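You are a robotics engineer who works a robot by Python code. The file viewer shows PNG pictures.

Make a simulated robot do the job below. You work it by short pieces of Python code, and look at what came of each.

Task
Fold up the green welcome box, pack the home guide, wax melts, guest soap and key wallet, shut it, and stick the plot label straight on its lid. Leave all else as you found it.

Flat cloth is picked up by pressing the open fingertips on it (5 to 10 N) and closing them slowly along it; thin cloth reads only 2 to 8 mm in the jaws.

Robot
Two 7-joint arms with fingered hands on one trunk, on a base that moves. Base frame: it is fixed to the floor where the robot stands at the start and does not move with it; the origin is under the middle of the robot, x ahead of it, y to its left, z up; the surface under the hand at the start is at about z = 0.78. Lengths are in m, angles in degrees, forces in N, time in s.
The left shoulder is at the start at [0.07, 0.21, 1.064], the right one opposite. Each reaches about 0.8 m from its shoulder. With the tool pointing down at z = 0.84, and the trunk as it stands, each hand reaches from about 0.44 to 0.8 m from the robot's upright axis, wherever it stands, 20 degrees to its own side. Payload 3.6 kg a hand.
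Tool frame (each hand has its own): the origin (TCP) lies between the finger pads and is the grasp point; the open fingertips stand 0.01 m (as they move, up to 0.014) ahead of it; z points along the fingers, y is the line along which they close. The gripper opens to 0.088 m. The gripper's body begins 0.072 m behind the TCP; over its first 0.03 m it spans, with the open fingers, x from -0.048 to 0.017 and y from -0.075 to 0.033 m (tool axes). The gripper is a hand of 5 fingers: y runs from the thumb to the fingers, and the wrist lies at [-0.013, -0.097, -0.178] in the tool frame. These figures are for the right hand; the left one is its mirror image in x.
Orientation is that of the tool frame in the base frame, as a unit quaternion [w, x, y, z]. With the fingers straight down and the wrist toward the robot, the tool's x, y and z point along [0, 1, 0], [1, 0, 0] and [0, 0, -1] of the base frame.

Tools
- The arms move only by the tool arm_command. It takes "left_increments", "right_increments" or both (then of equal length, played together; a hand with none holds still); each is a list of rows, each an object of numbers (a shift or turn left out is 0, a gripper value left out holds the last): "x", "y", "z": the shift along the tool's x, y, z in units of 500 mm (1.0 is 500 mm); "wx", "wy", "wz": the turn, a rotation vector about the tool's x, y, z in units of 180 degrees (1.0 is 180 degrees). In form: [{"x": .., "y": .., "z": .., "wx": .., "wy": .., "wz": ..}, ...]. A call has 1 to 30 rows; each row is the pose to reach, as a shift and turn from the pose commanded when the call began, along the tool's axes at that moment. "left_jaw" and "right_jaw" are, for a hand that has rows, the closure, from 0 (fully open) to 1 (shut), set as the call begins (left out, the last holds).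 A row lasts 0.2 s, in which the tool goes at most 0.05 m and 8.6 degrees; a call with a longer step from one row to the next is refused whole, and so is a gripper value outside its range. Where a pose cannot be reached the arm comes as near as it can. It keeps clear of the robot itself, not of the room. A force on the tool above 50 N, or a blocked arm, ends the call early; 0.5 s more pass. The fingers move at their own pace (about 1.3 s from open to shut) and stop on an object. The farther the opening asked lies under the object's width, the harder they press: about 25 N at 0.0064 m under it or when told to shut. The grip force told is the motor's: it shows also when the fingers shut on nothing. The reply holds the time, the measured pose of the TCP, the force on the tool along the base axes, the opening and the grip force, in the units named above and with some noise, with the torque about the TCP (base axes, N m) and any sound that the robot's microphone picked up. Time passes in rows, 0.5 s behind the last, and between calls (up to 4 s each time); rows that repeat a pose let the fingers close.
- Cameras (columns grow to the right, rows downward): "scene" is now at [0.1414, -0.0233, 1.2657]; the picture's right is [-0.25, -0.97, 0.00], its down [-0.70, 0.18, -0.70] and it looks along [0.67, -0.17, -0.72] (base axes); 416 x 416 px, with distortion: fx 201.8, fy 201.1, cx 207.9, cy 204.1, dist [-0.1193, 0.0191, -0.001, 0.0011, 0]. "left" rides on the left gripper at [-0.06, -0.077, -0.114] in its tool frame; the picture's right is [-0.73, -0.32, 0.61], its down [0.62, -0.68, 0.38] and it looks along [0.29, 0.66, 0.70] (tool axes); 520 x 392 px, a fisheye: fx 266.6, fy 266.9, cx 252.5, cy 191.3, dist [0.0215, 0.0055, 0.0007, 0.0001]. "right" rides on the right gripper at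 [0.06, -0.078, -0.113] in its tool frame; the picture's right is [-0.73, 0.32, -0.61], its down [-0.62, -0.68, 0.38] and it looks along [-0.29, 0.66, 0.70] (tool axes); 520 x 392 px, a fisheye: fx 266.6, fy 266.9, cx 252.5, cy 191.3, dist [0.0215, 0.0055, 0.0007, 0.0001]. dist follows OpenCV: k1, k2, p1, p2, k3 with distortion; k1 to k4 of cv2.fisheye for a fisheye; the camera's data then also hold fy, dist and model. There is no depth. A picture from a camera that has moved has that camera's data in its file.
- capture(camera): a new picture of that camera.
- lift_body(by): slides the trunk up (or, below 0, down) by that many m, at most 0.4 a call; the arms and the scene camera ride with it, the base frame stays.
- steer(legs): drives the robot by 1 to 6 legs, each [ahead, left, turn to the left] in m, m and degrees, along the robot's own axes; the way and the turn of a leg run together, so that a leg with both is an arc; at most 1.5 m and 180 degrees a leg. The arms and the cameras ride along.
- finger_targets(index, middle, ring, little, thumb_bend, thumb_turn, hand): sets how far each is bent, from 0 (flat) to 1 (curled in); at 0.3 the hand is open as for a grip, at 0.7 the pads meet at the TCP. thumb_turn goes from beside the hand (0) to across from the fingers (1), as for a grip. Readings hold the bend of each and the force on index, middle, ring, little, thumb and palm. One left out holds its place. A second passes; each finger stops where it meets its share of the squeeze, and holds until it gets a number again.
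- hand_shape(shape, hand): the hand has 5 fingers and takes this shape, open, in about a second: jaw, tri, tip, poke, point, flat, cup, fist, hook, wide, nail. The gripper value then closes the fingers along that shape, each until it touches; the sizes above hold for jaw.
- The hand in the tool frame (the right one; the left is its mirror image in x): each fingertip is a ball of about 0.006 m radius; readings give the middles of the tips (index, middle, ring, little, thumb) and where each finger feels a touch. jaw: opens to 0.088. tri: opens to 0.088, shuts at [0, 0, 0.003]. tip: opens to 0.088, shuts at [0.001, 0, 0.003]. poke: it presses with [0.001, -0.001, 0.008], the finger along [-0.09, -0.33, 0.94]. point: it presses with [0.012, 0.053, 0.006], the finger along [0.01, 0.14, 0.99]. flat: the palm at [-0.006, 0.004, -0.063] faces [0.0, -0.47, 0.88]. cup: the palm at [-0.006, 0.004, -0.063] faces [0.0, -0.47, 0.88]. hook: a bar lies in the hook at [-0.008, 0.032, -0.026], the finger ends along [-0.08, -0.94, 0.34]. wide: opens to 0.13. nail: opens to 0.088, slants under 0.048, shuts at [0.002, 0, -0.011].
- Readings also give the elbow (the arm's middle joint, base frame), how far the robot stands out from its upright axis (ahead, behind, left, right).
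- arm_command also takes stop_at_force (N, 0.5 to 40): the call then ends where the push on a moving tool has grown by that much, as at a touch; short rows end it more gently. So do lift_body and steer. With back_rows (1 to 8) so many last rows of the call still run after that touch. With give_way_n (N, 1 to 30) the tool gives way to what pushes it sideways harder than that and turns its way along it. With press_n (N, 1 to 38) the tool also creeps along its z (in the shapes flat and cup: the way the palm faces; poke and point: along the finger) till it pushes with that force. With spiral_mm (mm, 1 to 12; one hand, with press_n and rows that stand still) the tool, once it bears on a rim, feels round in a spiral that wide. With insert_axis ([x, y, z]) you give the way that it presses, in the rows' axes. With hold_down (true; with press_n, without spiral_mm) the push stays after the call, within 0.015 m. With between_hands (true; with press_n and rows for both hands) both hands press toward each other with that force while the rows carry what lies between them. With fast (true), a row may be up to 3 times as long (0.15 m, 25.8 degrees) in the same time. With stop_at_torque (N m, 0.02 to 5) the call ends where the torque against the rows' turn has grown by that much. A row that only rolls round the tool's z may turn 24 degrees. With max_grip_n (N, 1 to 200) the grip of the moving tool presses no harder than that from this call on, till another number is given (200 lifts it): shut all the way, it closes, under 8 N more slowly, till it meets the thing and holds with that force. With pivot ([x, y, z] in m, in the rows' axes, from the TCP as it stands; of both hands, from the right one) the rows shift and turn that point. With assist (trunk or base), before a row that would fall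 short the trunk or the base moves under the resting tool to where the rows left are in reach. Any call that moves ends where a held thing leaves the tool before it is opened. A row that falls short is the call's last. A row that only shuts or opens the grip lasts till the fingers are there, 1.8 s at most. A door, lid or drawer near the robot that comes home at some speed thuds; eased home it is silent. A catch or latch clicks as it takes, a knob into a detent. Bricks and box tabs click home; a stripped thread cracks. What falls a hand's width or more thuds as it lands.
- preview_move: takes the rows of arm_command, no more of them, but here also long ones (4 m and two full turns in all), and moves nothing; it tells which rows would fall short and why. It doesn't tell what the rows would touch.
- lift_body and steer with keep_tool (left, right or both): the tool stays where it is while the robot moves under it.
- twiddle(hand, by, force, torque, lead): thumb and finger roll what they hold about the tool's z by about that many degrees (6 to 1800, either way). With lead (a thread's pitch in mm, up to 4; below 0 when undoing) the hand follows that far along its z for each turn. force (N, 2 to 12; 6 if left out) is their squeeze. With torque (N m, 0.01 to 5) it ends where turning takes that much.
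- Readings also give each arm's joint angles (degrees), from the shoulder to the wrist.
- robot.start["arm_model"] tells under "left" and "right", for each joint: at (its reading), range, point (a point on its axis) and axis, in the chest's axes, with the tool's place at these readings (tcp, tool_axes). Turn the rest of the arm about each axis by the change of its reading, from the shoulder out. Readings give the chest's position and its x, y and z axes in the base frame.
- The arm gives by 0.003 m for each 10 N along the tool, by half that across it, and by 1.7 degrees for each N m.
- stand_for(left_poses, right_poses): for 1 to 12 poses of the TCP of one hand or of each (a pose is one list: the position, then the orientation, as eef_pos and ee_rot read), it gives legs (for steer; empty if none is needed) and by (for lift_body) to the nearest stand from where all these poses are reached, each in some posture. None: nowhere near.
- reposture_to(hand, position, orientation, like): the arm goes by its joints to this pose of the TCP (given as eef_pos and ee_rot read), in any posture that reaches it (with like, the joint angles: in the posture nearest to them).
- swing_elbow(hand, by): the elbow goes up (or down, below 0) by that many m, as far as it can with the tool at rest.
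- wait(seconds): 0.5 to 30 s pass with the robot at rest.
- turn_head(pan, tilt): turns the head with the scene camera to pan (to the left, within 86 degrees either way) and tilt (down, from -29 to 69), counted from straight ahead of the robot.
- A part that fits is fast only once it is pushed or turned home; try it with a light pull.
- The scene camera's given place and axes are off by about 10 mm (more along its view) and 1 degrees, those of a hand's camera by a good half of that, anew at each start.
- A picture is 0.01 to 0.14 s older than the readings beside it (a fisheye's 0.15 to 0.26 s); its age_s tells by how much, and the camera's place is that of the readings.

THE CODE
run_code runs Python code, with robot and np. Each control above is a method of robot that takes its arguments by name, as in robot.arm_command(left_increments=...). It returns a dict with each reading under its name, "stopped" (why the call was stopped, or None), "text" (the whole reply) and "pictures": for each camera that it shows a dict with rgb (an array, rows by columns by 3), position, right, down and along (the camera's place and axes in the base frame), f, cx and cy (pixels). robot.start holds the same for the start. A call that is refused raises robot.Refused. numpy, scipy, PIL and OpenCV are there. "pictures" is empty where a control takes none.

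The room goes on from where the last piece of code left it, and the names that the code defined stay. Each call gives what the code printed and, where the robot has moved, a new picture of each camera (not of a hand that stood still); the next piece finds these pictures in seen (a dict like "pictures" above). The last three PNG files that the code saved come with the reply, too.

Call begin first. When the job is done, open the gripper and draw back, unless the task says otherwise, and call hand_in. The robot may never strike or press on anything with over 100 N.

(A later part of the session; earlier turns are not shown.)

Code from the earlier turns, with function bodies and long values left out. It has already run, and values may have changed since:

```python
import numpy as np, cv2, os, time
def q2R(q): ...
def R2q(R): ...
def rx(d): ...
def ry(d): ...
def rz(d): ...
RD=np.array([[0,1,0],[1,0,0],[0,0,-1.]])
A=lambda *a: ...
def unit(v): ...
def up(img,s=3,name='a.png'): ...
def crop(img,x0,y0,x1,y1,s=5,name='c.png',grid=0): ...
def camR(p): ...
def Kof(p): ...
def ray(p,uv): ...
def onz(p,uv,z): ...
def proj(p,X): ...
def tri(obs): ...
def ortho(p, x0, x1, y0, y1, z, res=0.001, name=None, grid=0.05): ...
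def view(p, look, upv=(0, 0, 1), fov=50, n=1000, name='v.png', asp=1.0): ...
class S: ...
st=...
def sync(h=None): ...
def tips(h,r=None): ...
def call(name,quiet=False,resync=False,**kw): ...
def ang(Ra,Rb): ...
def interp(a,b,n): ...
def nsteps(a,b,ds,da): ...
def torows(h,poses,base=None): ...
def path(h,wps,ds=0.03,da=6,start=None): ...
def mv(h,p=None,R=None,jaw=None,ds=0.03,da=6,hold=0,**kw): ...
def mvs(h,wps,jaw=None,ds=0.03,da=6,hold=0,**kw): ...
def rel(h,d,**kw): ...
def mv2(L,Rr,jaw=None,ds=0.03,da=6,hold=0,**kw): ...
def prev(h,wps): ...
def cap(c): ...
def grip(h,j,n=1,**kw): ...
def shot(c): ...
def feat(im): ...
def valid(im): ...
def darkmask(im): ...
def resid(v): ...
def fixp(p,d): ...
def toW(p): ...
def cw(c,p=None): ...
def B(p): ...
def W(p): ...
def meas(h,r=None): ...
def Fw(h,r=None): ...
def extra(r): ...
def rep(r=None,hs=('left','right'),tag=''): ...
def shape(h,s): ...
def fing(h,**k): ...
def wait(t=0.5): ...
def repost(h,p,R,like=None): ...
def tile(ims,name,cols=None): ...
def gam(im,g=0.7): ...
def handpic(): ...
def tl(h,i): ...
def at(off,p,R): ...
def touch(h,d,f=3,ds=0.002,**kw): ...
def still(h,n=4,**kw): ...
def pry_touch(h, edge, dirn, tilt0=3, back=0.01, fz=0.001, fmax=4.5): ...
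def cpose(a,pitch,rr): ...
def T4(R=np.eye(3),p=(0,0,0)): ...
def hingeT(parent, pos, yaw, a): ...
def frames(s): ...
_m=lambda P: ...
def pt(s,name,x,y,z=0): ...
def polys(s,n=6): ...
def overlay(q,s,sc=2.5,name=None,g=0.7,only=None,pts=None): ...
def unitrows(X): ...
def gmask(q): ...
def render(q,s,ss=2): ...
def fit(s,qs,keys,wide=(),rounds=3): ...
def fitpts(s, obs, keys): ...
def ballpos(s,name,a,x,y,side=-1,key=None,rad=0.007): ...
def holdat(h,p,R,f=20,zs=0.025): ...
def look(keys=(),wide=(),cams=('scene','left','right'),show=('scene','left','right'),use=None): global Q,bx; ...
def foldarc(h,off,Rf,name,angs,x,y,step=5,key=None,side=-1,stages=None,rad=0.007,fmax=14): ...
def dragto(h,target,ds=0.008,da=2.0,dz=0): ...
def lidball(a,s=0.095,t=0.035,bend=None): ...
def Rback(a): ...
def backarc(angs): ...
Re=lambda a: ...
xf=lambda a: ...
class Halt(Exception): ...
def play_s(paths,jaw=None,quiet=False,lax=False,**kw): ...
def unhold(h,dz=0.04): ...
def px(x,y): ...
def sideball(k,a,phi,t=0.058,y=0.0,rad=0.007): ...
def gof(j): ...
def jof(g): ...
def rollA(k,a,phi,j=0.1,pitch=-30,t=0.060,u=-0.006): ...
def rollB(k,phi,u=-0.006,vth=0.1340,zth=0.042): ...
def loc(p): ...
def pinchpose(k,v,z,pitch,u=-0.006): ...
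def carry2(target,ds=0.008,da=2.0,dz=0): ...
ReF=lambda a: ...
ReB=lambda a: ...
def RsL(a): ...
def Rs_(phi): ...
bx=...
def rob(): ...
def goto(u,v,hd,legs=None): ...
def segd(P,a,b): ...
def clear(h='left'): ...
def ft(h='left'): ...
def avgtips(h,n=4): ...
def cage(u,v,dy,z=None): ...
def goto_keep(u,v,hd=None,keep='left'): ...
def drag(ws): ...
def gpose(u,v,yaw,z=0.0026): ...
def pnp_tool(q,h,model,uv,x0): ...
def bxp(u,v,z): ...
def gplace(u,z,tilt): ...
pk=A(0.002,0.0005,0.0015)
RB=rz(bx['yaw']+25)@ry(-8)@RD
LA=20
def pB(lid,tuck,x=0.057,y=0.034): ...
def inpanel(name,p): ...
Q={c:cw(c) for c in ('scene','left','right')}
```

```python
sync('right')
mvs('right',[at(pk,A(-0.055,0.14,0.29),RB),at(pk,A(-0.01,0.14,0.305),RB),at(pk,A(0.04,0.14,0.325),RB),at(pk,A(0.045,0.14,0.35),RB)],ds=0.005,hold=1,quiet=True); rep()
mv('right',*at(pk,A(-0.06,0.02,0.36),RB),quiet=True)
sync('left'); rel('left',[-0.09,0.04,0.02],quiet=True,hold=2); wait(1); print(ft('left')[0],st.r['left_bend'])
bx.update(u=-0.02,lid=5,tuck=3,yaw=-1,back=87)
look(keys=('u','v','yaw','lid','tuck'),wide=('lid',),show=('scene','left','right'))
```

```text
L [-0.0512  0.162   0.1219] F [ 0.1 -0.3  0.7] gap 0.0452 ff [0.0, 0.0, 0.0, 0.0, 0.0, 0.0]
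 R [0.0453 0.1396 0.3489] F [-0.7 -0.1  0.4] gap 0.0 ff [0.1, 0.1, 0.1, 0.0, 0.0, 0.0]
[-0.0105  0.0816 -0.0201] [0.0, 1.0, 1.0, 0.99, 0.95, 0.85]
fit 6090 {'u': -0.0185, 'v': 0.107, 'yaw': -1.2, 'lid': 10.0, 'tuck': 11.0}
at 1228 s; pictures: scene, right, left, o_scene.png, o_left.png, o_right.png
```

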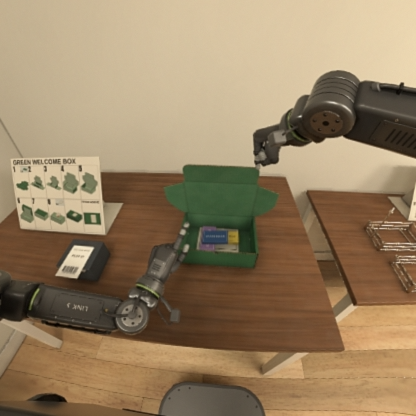

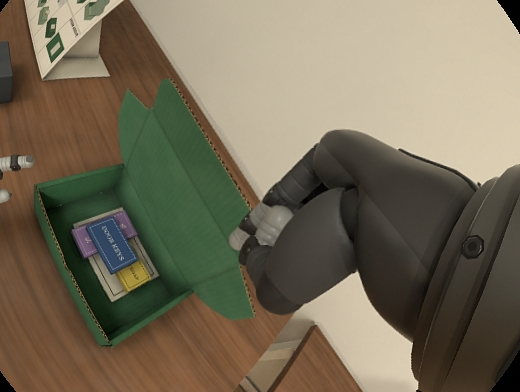

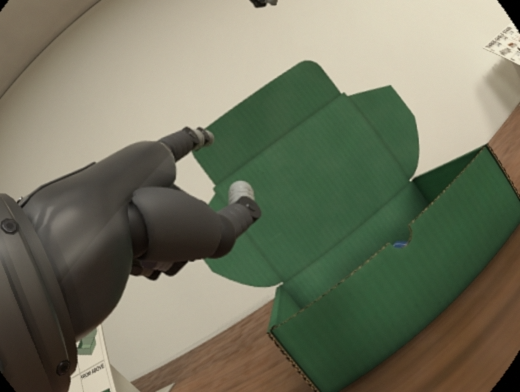

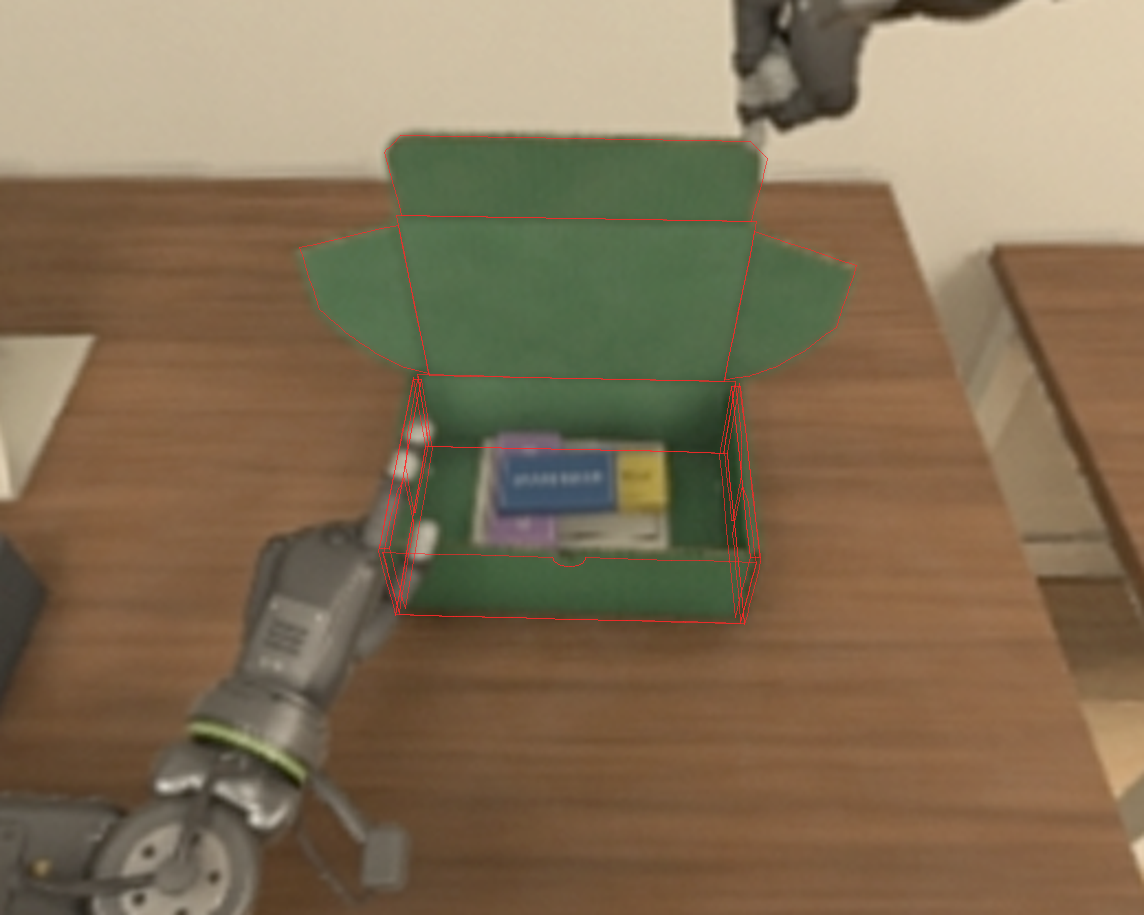

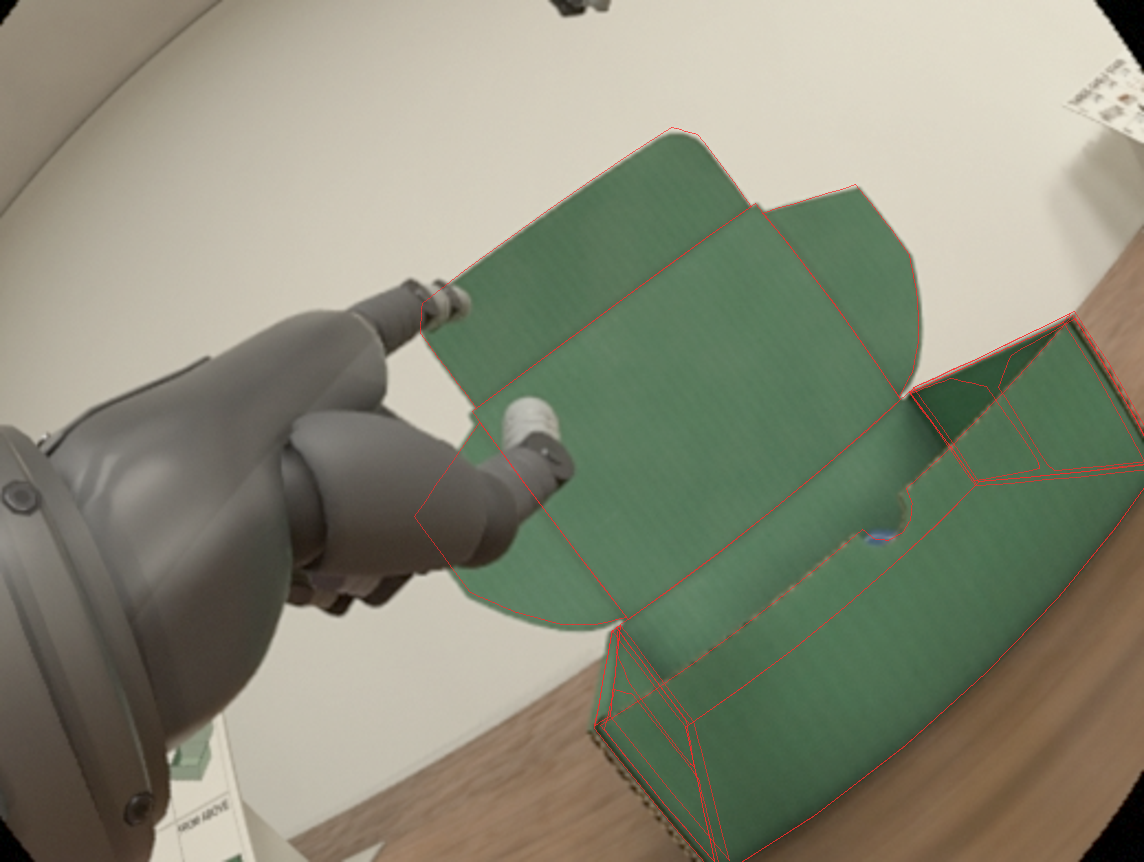

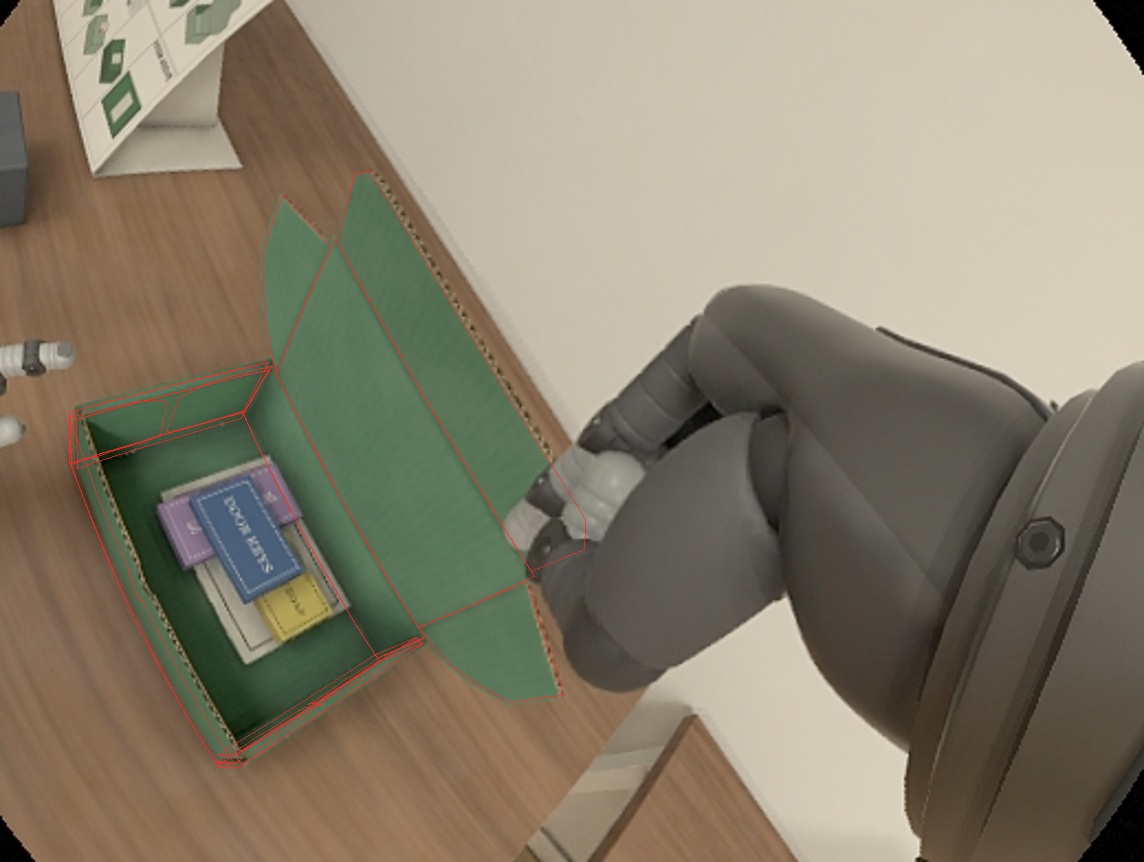

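```python
look(keys=('front','back','lid','tuck','u','v','yaw'),show=())
mv('right',A(-0.15,-0.12,0.30),rz(20)@ry(-15)@RD,quiet=True)
rel('left',[-0.03,0,0.06],quiet=True); shape('left','flat'); wait(1.5); T=ft('left'); print(T)
fd=A(0,0.88,0.47); fn=A(0,-0.47,0.88); cf=T[1]-0.024*fd+0.007*fn; print(cf)
RF=rz(bx['yaw'])@ry(-48)@RD
def E(lid,tuck,x=0.072,y=0.0): return pt({**bx,'lid':lid,'tuck':tuck},'tuck',x,y)
e0=E(bx['lid'],bx['tuck']); print(e0)
w=[at(cf,e0+[-0.09,0,0.02],RF),at(cf,e0+[-0.006,0,0.02],RF)]
print(prev('left',w+[at(cf,E(20,97),RF)]))
mvs('left',w,ds=0.02,hold=2); clear('left'); look(show=('scene','right'))
```

```text
fit 6086 {'front': 88.8, 'back': 87.0, 'lid': 10.0, 'tuck': 11.0, 'u': -0.0185, 'v': 0.107, 'yaw': -1.2}
[[-0.0105  0.0816 -0.0201]
 [ 0.0091  0.0869 -0.0112]
 [ 0.027   0.082  -0.0199]
 [ 0.0456  0.062  -0.0287]
 [-0.034   0.0472 -0.0398]]
[ 0.0091  0.0625 -0.0163]
[0.0248 0.1061 0.3067]
every row is in reach
 L [-0.011   0.0968  0.2713] F [-0.3  0.4  0.5] gap 0.0002 ff [0.0, 0.0, 0.0, 0.0, 0.0, 0.0]
elbow [-0.3395  0.3175  0.1485] wrist [-0.2079  0.1157  0.3178] fore-sheet 0.439 fore-box 0.232 cam-box 0.173
at 1237 s; pictures: scene, right, left, o_scene.png, o_right.png
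```

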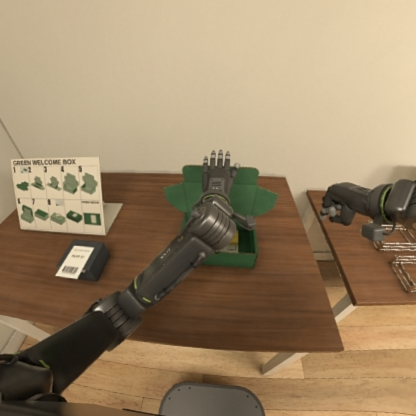

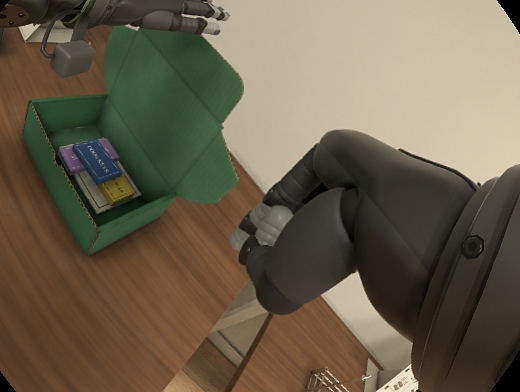

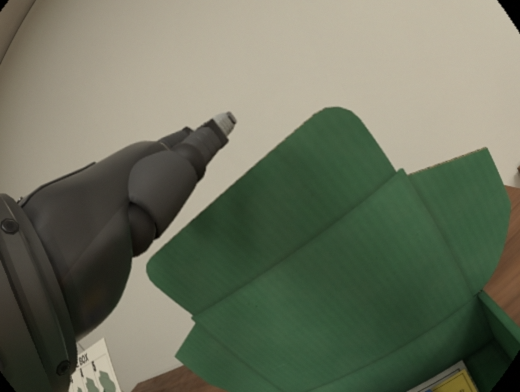

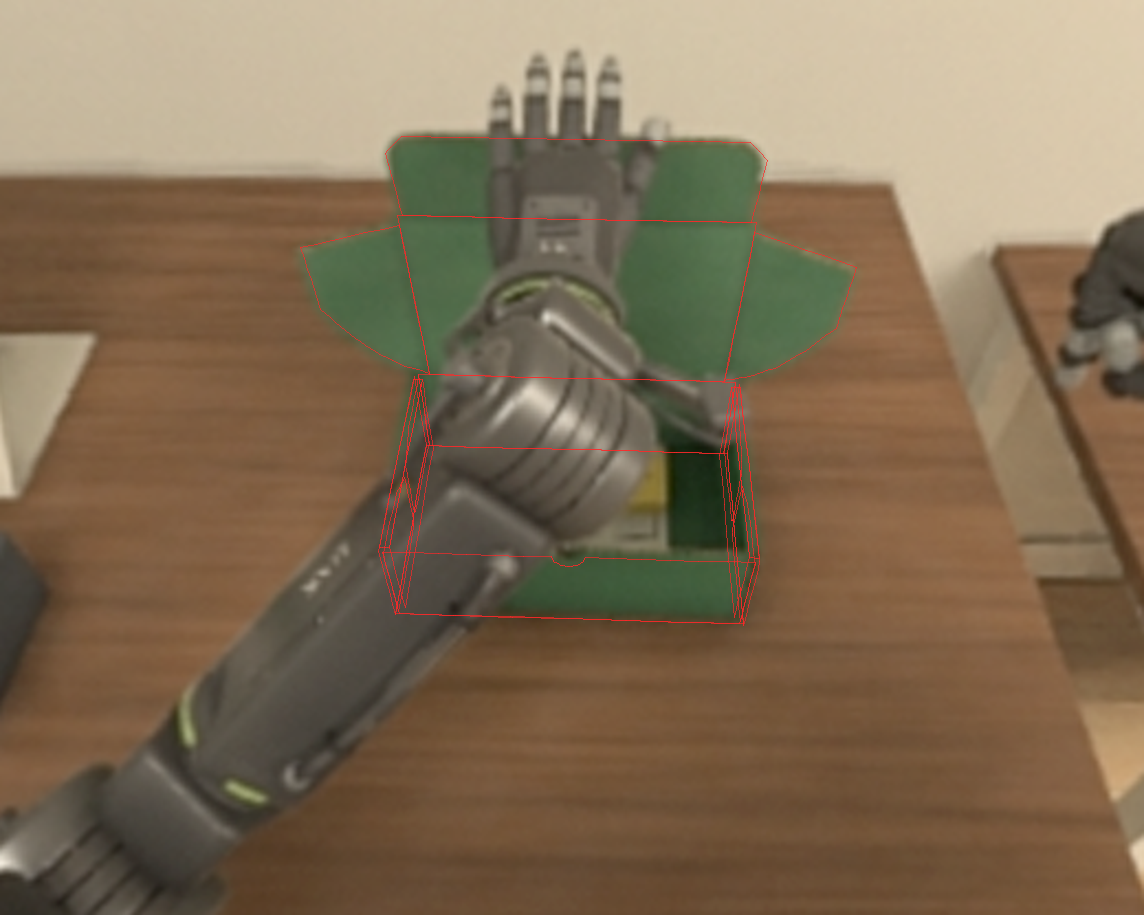

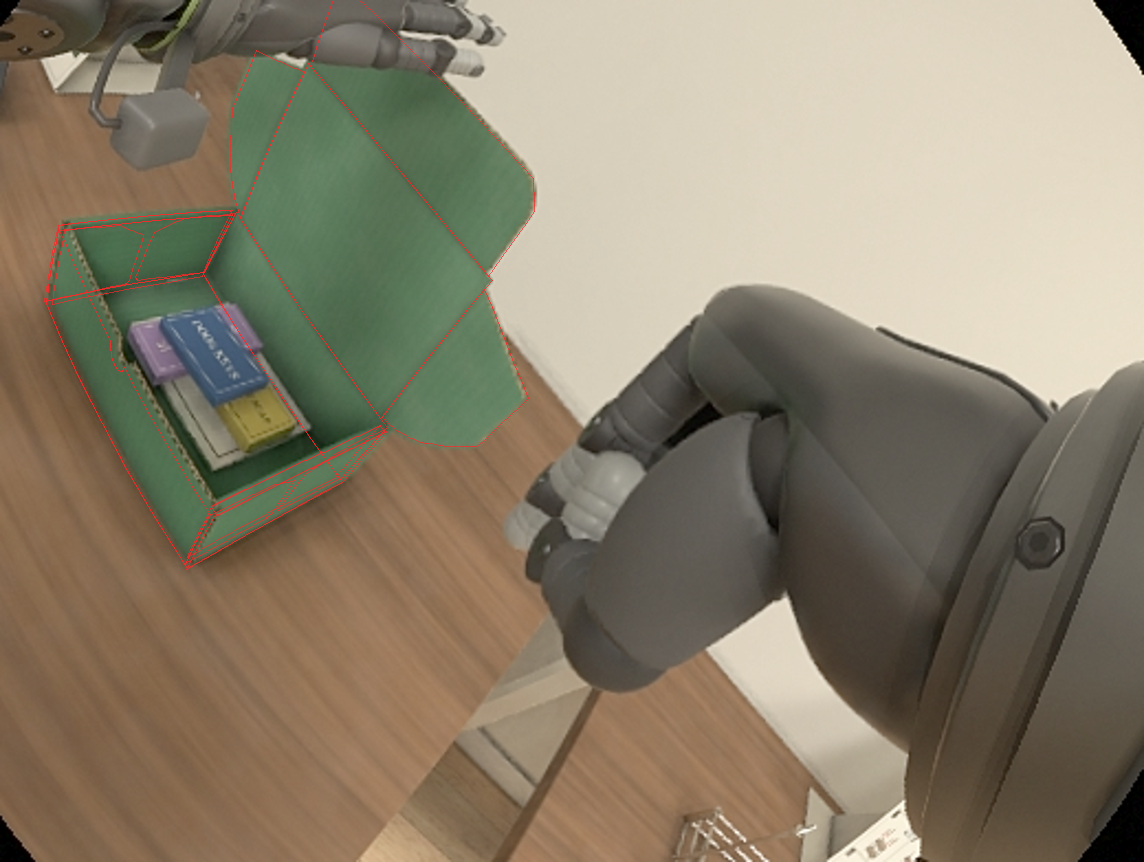

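```python
call('swing_elbow',hand='left',by=0.15); clear('left')
mv('left',*at(cf,e0+[0,0,0.008],RF),ds=0.005,quiet=True)
r=touch('left',[0,0,-0.016],1.5); p,R=meas('left'); dc=p+R@cf-e0; print('contact offset',dc, st.r.get('left_touch'))
dc=dc*[0,0,1]
for l,t in [(12,22),(14,34),(15,46)]:
    mv('left',*at(cf,E(l,t)+dc,RF),ds=0.004,hold=1,stop_at_force=12); rep(hs=['left'])
bx.update(lid=15,tuck=43)
look(keys=('u','v','yaw','lid','tuck'),use=('scene','right'),show=('scene','right','left')); clear('left')
```

```text
swing_elbow >> None left hand out of reach, approached as far as the arm can: row 1
elbow [-0.2822  0.3838  0.2194] wrist [-0.208   0.1153  0.3172] fore-sheet 0.390 fore-box 0.233 cam-box 0.173
contact offset [-0.0001  0.0014 -0.0067] None
 L [-0.0262  0.0988  0.2364] F [0.7 0.5 0. ] gap 0.0002 ff [0.0, 0.1, 0.0, 0.0, 0.1, 0.0]
 L [-0.0449  0.0995  0.2243] F [-0.9  0.7  0.2] gap 0.0002 ff [0.0, 0.1, 0.1, 0.0, 0.0, 0.0]
 L [-0.059   0.0998  0.2111] F [-0.5 -0.2 -1.1] gap 0.0002 ff [0.0, 0.0, 0.1, 0.1, 0.0, 0.0]
fit 5904 {'u': -0.014, 'v': 0.1087, 'yaw': -1.5, 'lid': 7.2, 'tuck': 25.2}
elbow [-0.3747  0.355   0.131 ] wrist [-0.2559  0.1167  0.2581] fore-sheet 0.444 fore-box 0.239 cam-box 0.179
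at 1247 s; pictures: scene, left, o_scene.png, o_right.png, o_left.png
```

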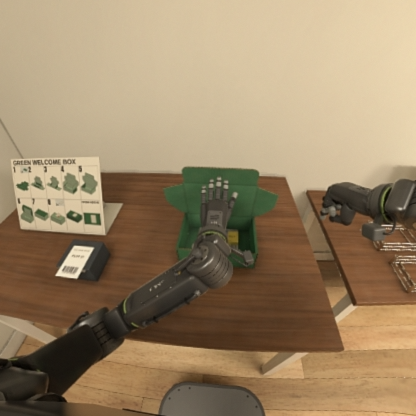

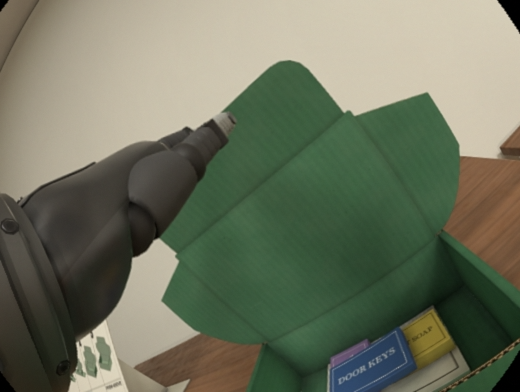

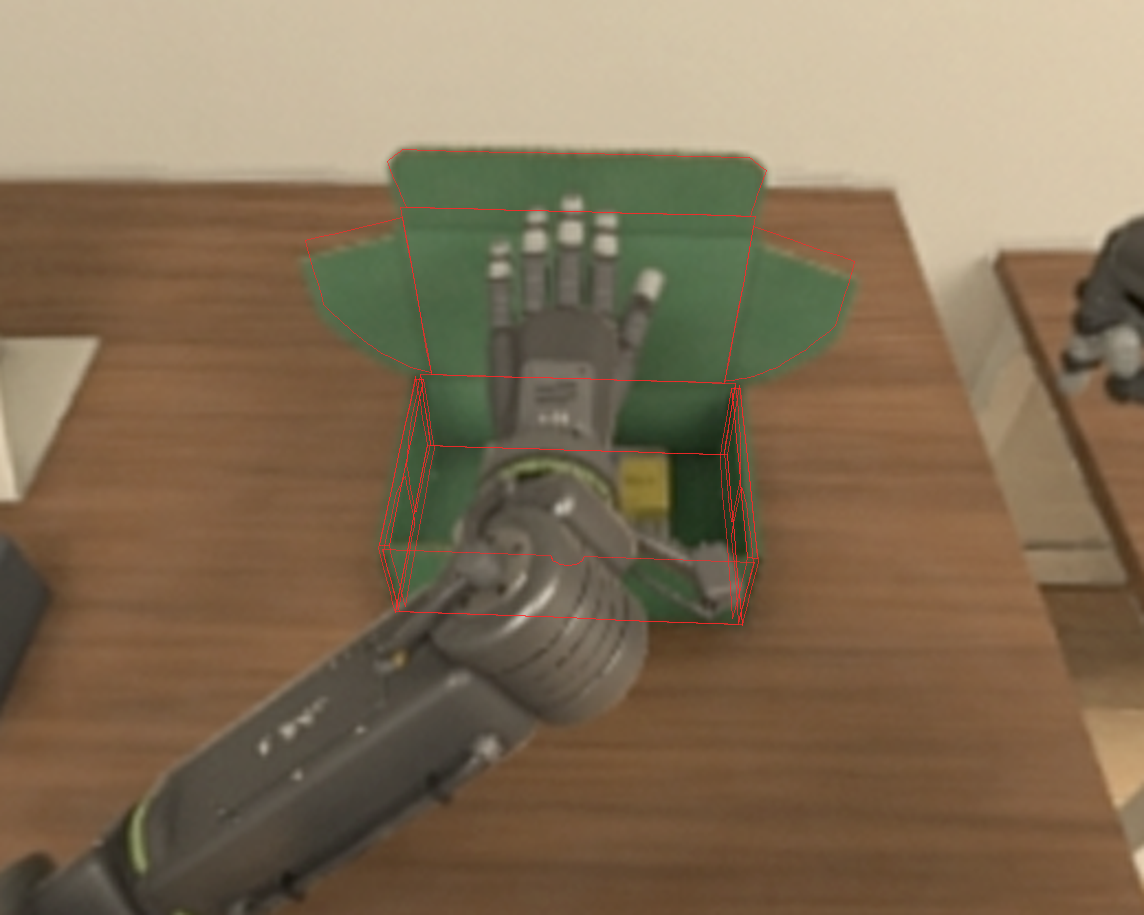

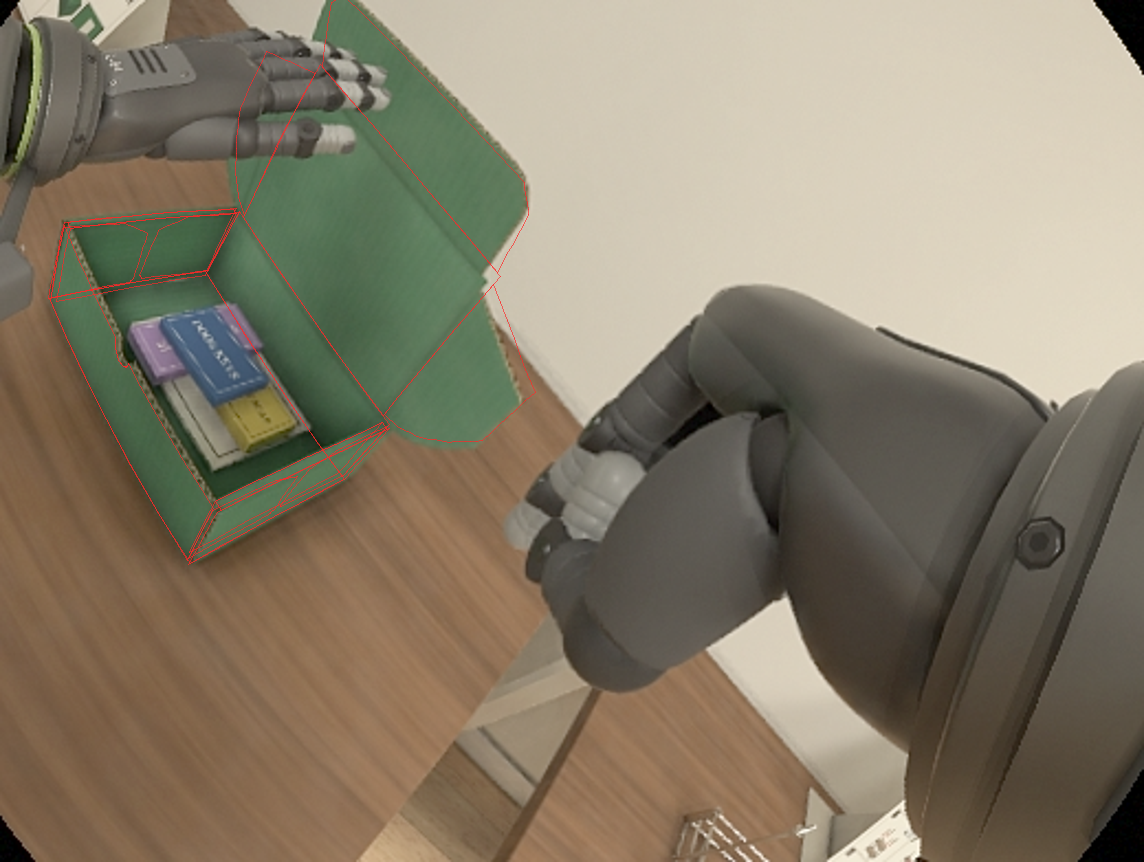

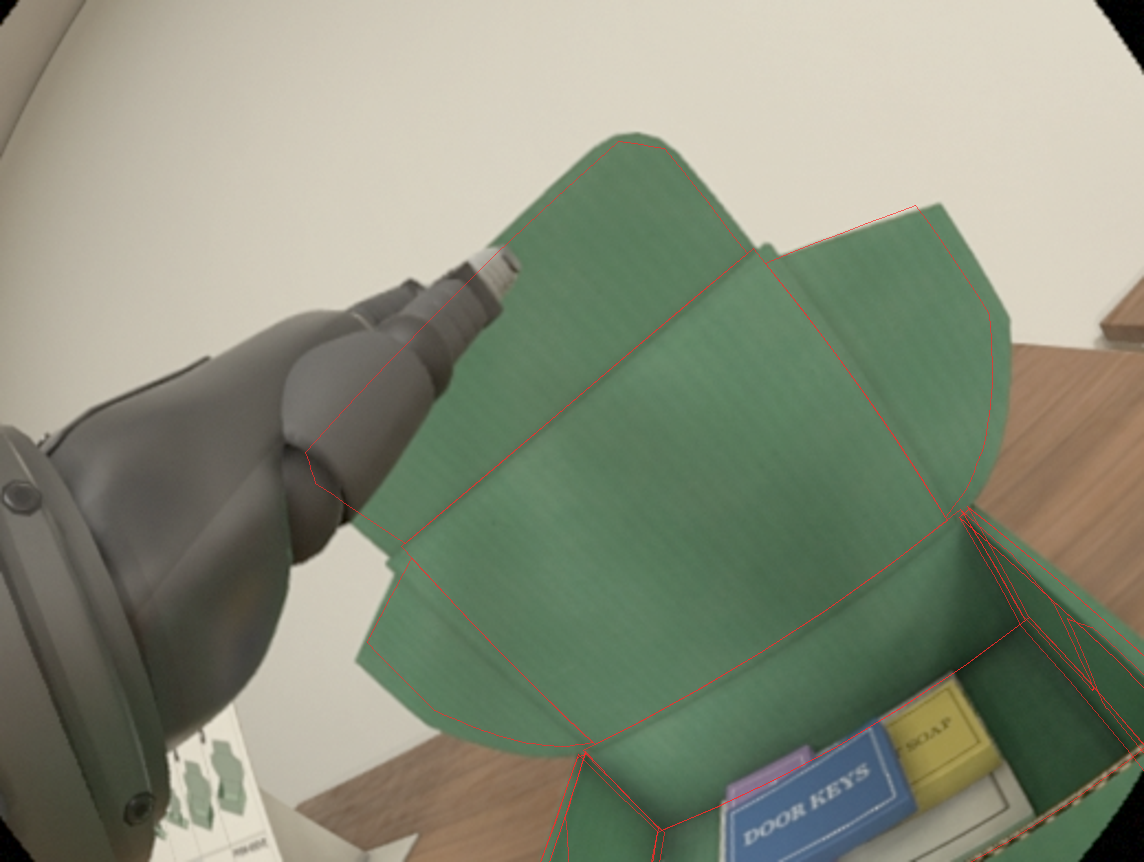

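```python
sync('left'); rel('left',[-0.06,0.02,0.10],quiet=True)
shape('left','tri'); grip('left',0.45,2,quiet=True)
bx.update(u=-0.0185,v=0.107,yaw=-1.2,lid=13,tuck=11,front=91)
mv('left',A(-0.10,0.12,0.35),ry(-20)@RD,quiet=True,hold=2); wait(0.5); clear('left')
look(keys=('lid','tuck','u','v','yaw'),show=('scene','right','left'))
```

```text
!! off left [-0.0173  0.0008 -0.0379] 26.8
 L [-0.1173  0.1208  0.3121] F [0.3 1.1 0.6] gap 0.0484 ff [0.0, 0.1, 0.0, 0.1, 0.0, 0.0]
   >> left hand out of reach, approached as far as the arm can: row 1 (row 1: the arm would meet the robot's body; short by 0.006 m and 4.0 degrees)
Traceback (most recent call last):
  File "code158", line 4, in <module>
    mv('left',A(-0.10,0.12,0.35),ry(-20)@RD,quiet=True,hold=2); wait(0.5); clear('left')
    ~~^^^^^^^^^^^^^^^^^^^^^^^^^^^^^^^^^^^^^^^^^^^^^^^^^^^^^^^^
Halt: move did not go as planned
at 1252 s; pictures: scene, left
```

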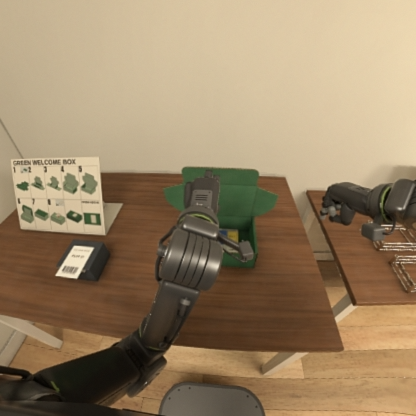

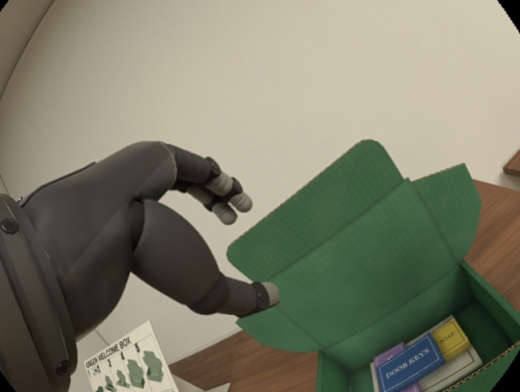

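```python
print(st.r['left_joint angles'],st.r['right_joint angles']); clear('left')
goto(-0.80,0.08,rob()[1]); p,R=meas('left'); print(p)
r=repost('left',A(-0.22,0.20,0.35),ry(-20)@RD,like=[100,45,-85,90,70,-60,60]); print(st.r['left_joint angles']); clear('left'); rep()
```

```text
[20.3, -6.6, -38.5, 135.8, -36.5, -81.2, 20.5] [116.0, 79.6, -104.8, 137.4, 65.0, -53.8, 47.9]
elbow [-0.4075  0.2566  0.1117] wrist [-0.3131  0.1382  0.3632] fore-sheet 0.516 fore-box 0.301 cam-box 0.269
robot (array([-0.8052,  0.0823]), -0.5)
[-0.3132  0.1002  0.3131]
[122.7, 41.2, -111.0, 113.8, 55.4, -66.4, 83.9]
elbow [-0.5129  0.4704  0.5129] wrist [-0.3719  0.2129  0.4852] fore-sheet 0.644 fore-box 0.427 cam-box 0.368
 L [-0.2202  0.1997  0.3508] F [0. 0. 0.] gap 0.0488 ff [0.0, 0.0, 0.0, 0.0, 0.0, 0.0]
 R [-0.3467 -0.1398  0.2975] F [ 0.9  0.3 -0.3] gap 0.0 ff [0.0, 0.0, 0.1, 0.1, 0.1, 0.0]
at 1257 s; pictures: scene, right, left
```

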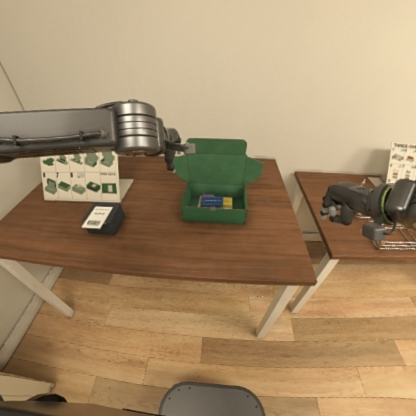

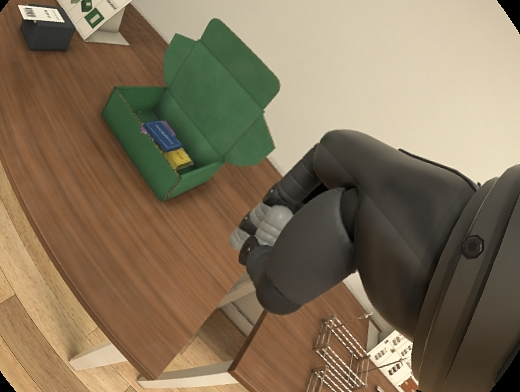

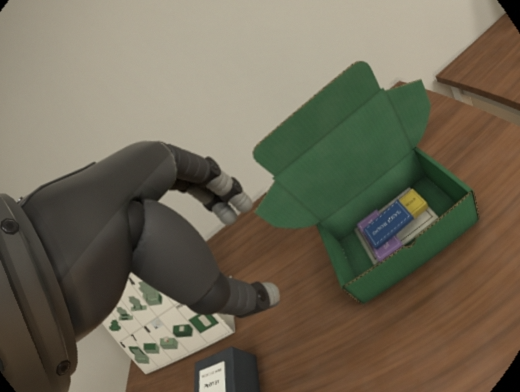

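```python
goto(-0.66,0.05,rob()[1]); wait(0.5)
look(keys=('lid','tuck','u','v','yaw'),show=('left','right')); print(bx)
XP=0.055
def tuckpose(lid,tuck,pitch=None,back=0.0):
    s={**bx,'lid':lid,'tuck':tuck}; d=(bx['back']-90)+lid+tuck
    if pitch is None: pitch=min(d+4,88)
    R=rz(bx['yaw'])@ry(-pitch)@RD
    return at(A(0,0,0.003+back),pt(s,'tuck',XP,0),R)
seq=[(13,22),(13,34),(14,46),(16,60),(18,75),(19,88),(20,99)]
print(prev('left',[tuckpose(bx['lid'],bx['tuck'],back=0.04),tuckpose(bx['lid'],bx['tuck'])]+[tuckpose(*s) for s in seq]))
mv('left',*tuckpose(bx['lid'],bx['tuck'],back=0.045),ds=0.02,hold=1); clear('left')
```

```text
robot (array([-0.6572,  0.0469]), -0.5)
fit 6367 {'lid': 13.0, 'tuck': 8.0, 'u': -0.0152, 'v': 0.1085, 'yaw': -1.6}
{'u': -0.01525, 'v': 0.1085, 'yaw': -1.575, 'front': 91, 'back': 87, 'eFL': 90, 'eFR': 90, 'eBL': 90, 'eBR': 90, 'sL': 90, 'sR': 90, 'iL': 180, 'iR': 180, 'lid': 13, 'dL': -0.5, 'dR': 5.25, 'tuck': 8.0, 'pitch': 0, 'roll': 0, 'z': 0}
every row is in reach
 L [0.0076 0.1053 0.3338] F [ 0.2 -0.  -0.4] gap 0.0488 ff [0.1, 0.0, 0.0, 0.0, 0.0, 0.1]
elbow [-0.3176  0.365   0.4987] wrist [-0.1488  0.1233  0.4622] fore-sheet 0.522 fore-box 0.231 cam-box 0.165
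at 1261 s; pictures: scene, right, left, o_left.png, o_right.png
```

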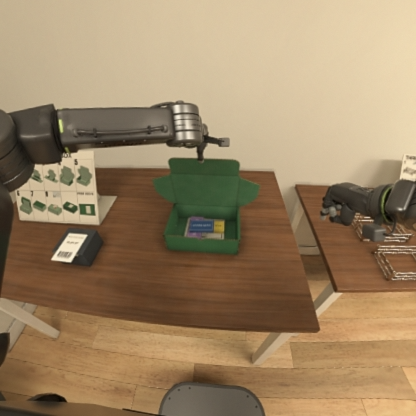

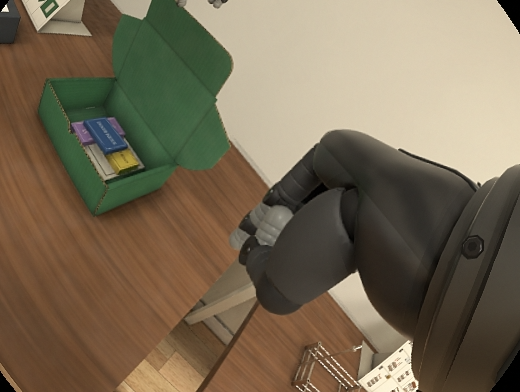

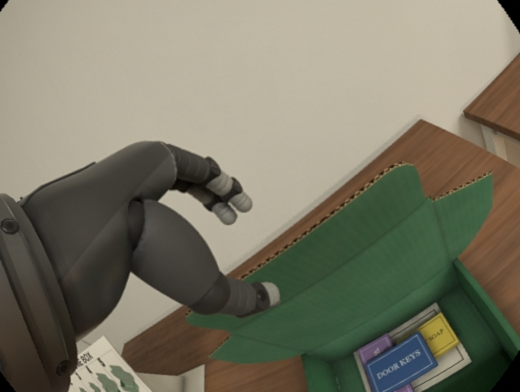

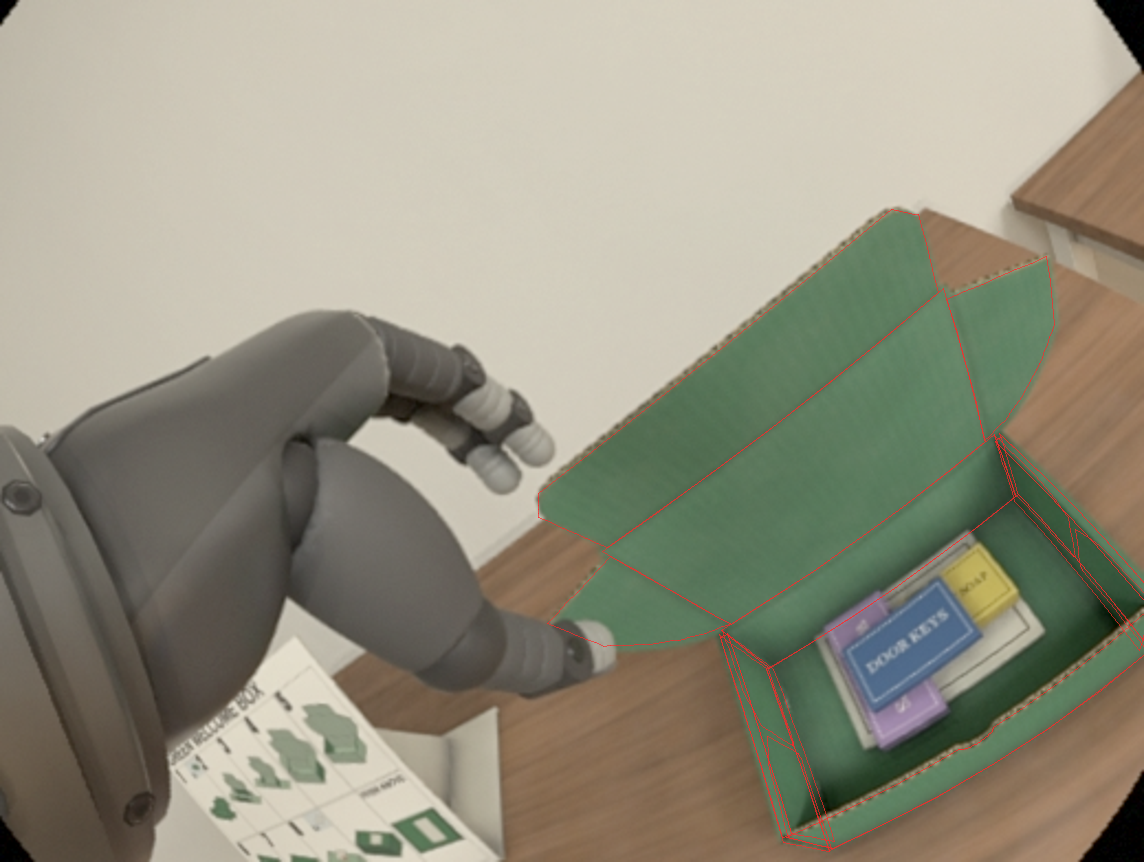

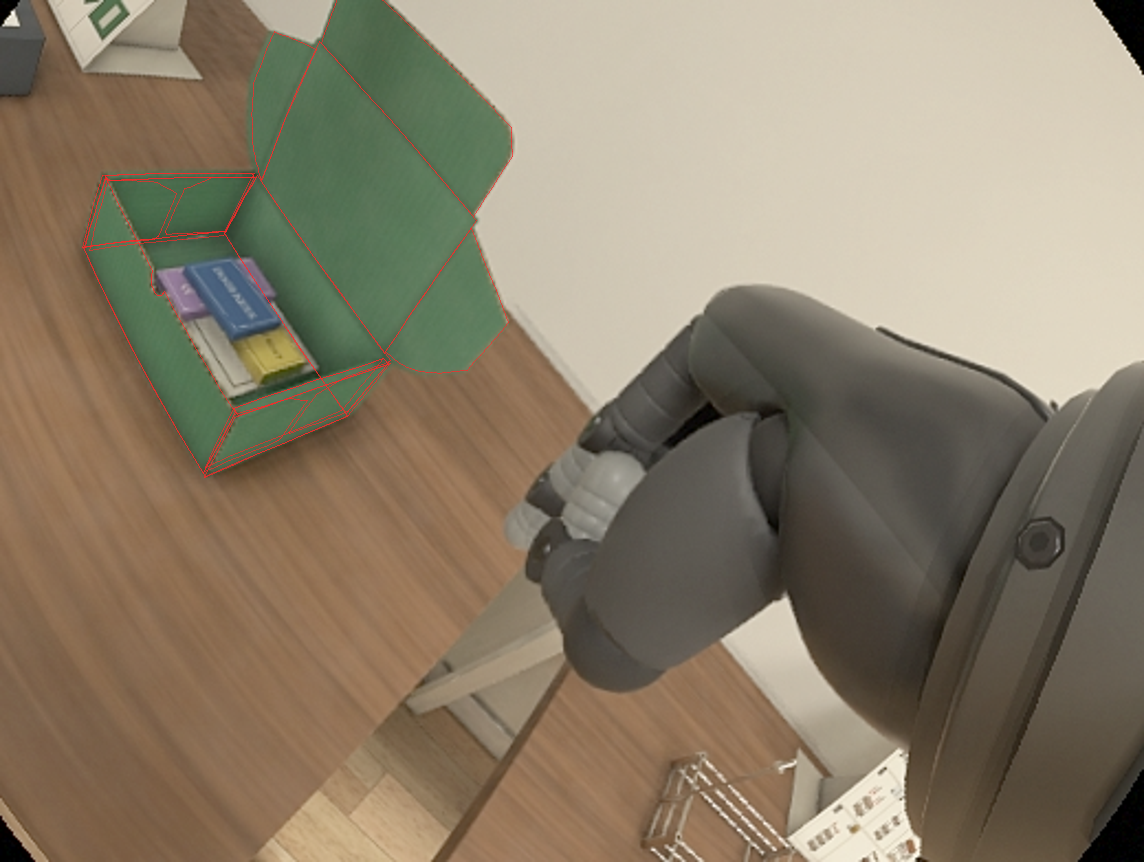

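```python
mv('left',*tuckpose(13,8),ds=0.008,hold=1,quiet=True); grip('left',1.0,5)
for l,t,pi in [(13,16,40),(13,28,52),(14,42,63),(16,60,78)]:
    mv('left',*tuckpose(l,t,pi),ds=0.003,da=2,hold=1,stop_at_force=15); rep(hs=['left'])
    if st.r['stopped']: break
bx.update(lid=l,tuck=t)
look(keys=('u','v','yaw','lid','tuck'),use=('scene','right'),show=('scene','right','left')); clear('left')
```

```text
L [0.0242 0.1057 0.2909] F [ 0.7 -0.5 -0.1] gap 0.0 ff [12.7, 10.8, 0.0, 0.0, 23.8, 0.1]
 L [0.0162 0.1063 0.2887] F [-1.3  0.3  0.6] gap 0.0 ff [14.6, 11.4, 0.0, 0.0, 26.2, 0.0]
 L [0.0044 0.1067 0.2833] F [-1.6  0.3  5.3] gap 0.0 ff [16.2, 11.6, 0.1, 0.1, 27.0, 0.0]
 L [-0.009   0.1076  0.2717] F [-2.6  1.3  6.9] gap 0.0 ff [17.3, 11.7, 0.0, 0.0, 25.9, 0.0]
 L [-0.0234  0.1073  0.2541] F [-3.2  0.5  6.7] gap 0.0 ff [15.5, 13.0, 0.1, 0.0, 23.0, 0.0]
fit 3461 {'u': -0.0125, 'v': 0.108, 'yaw': -1.5, 'lid': 18.2, 'tuck': 60.0}
elbow [-0.3221  0.3832  0.2875] wrist [-0.217   0.1248  0.195 ] fore-sheet 0.447 fore-box 0.170 cam-box 0.122
at 1275 s; pictures: scene, left, o_scene.png, o_right.png, o_left.png
```

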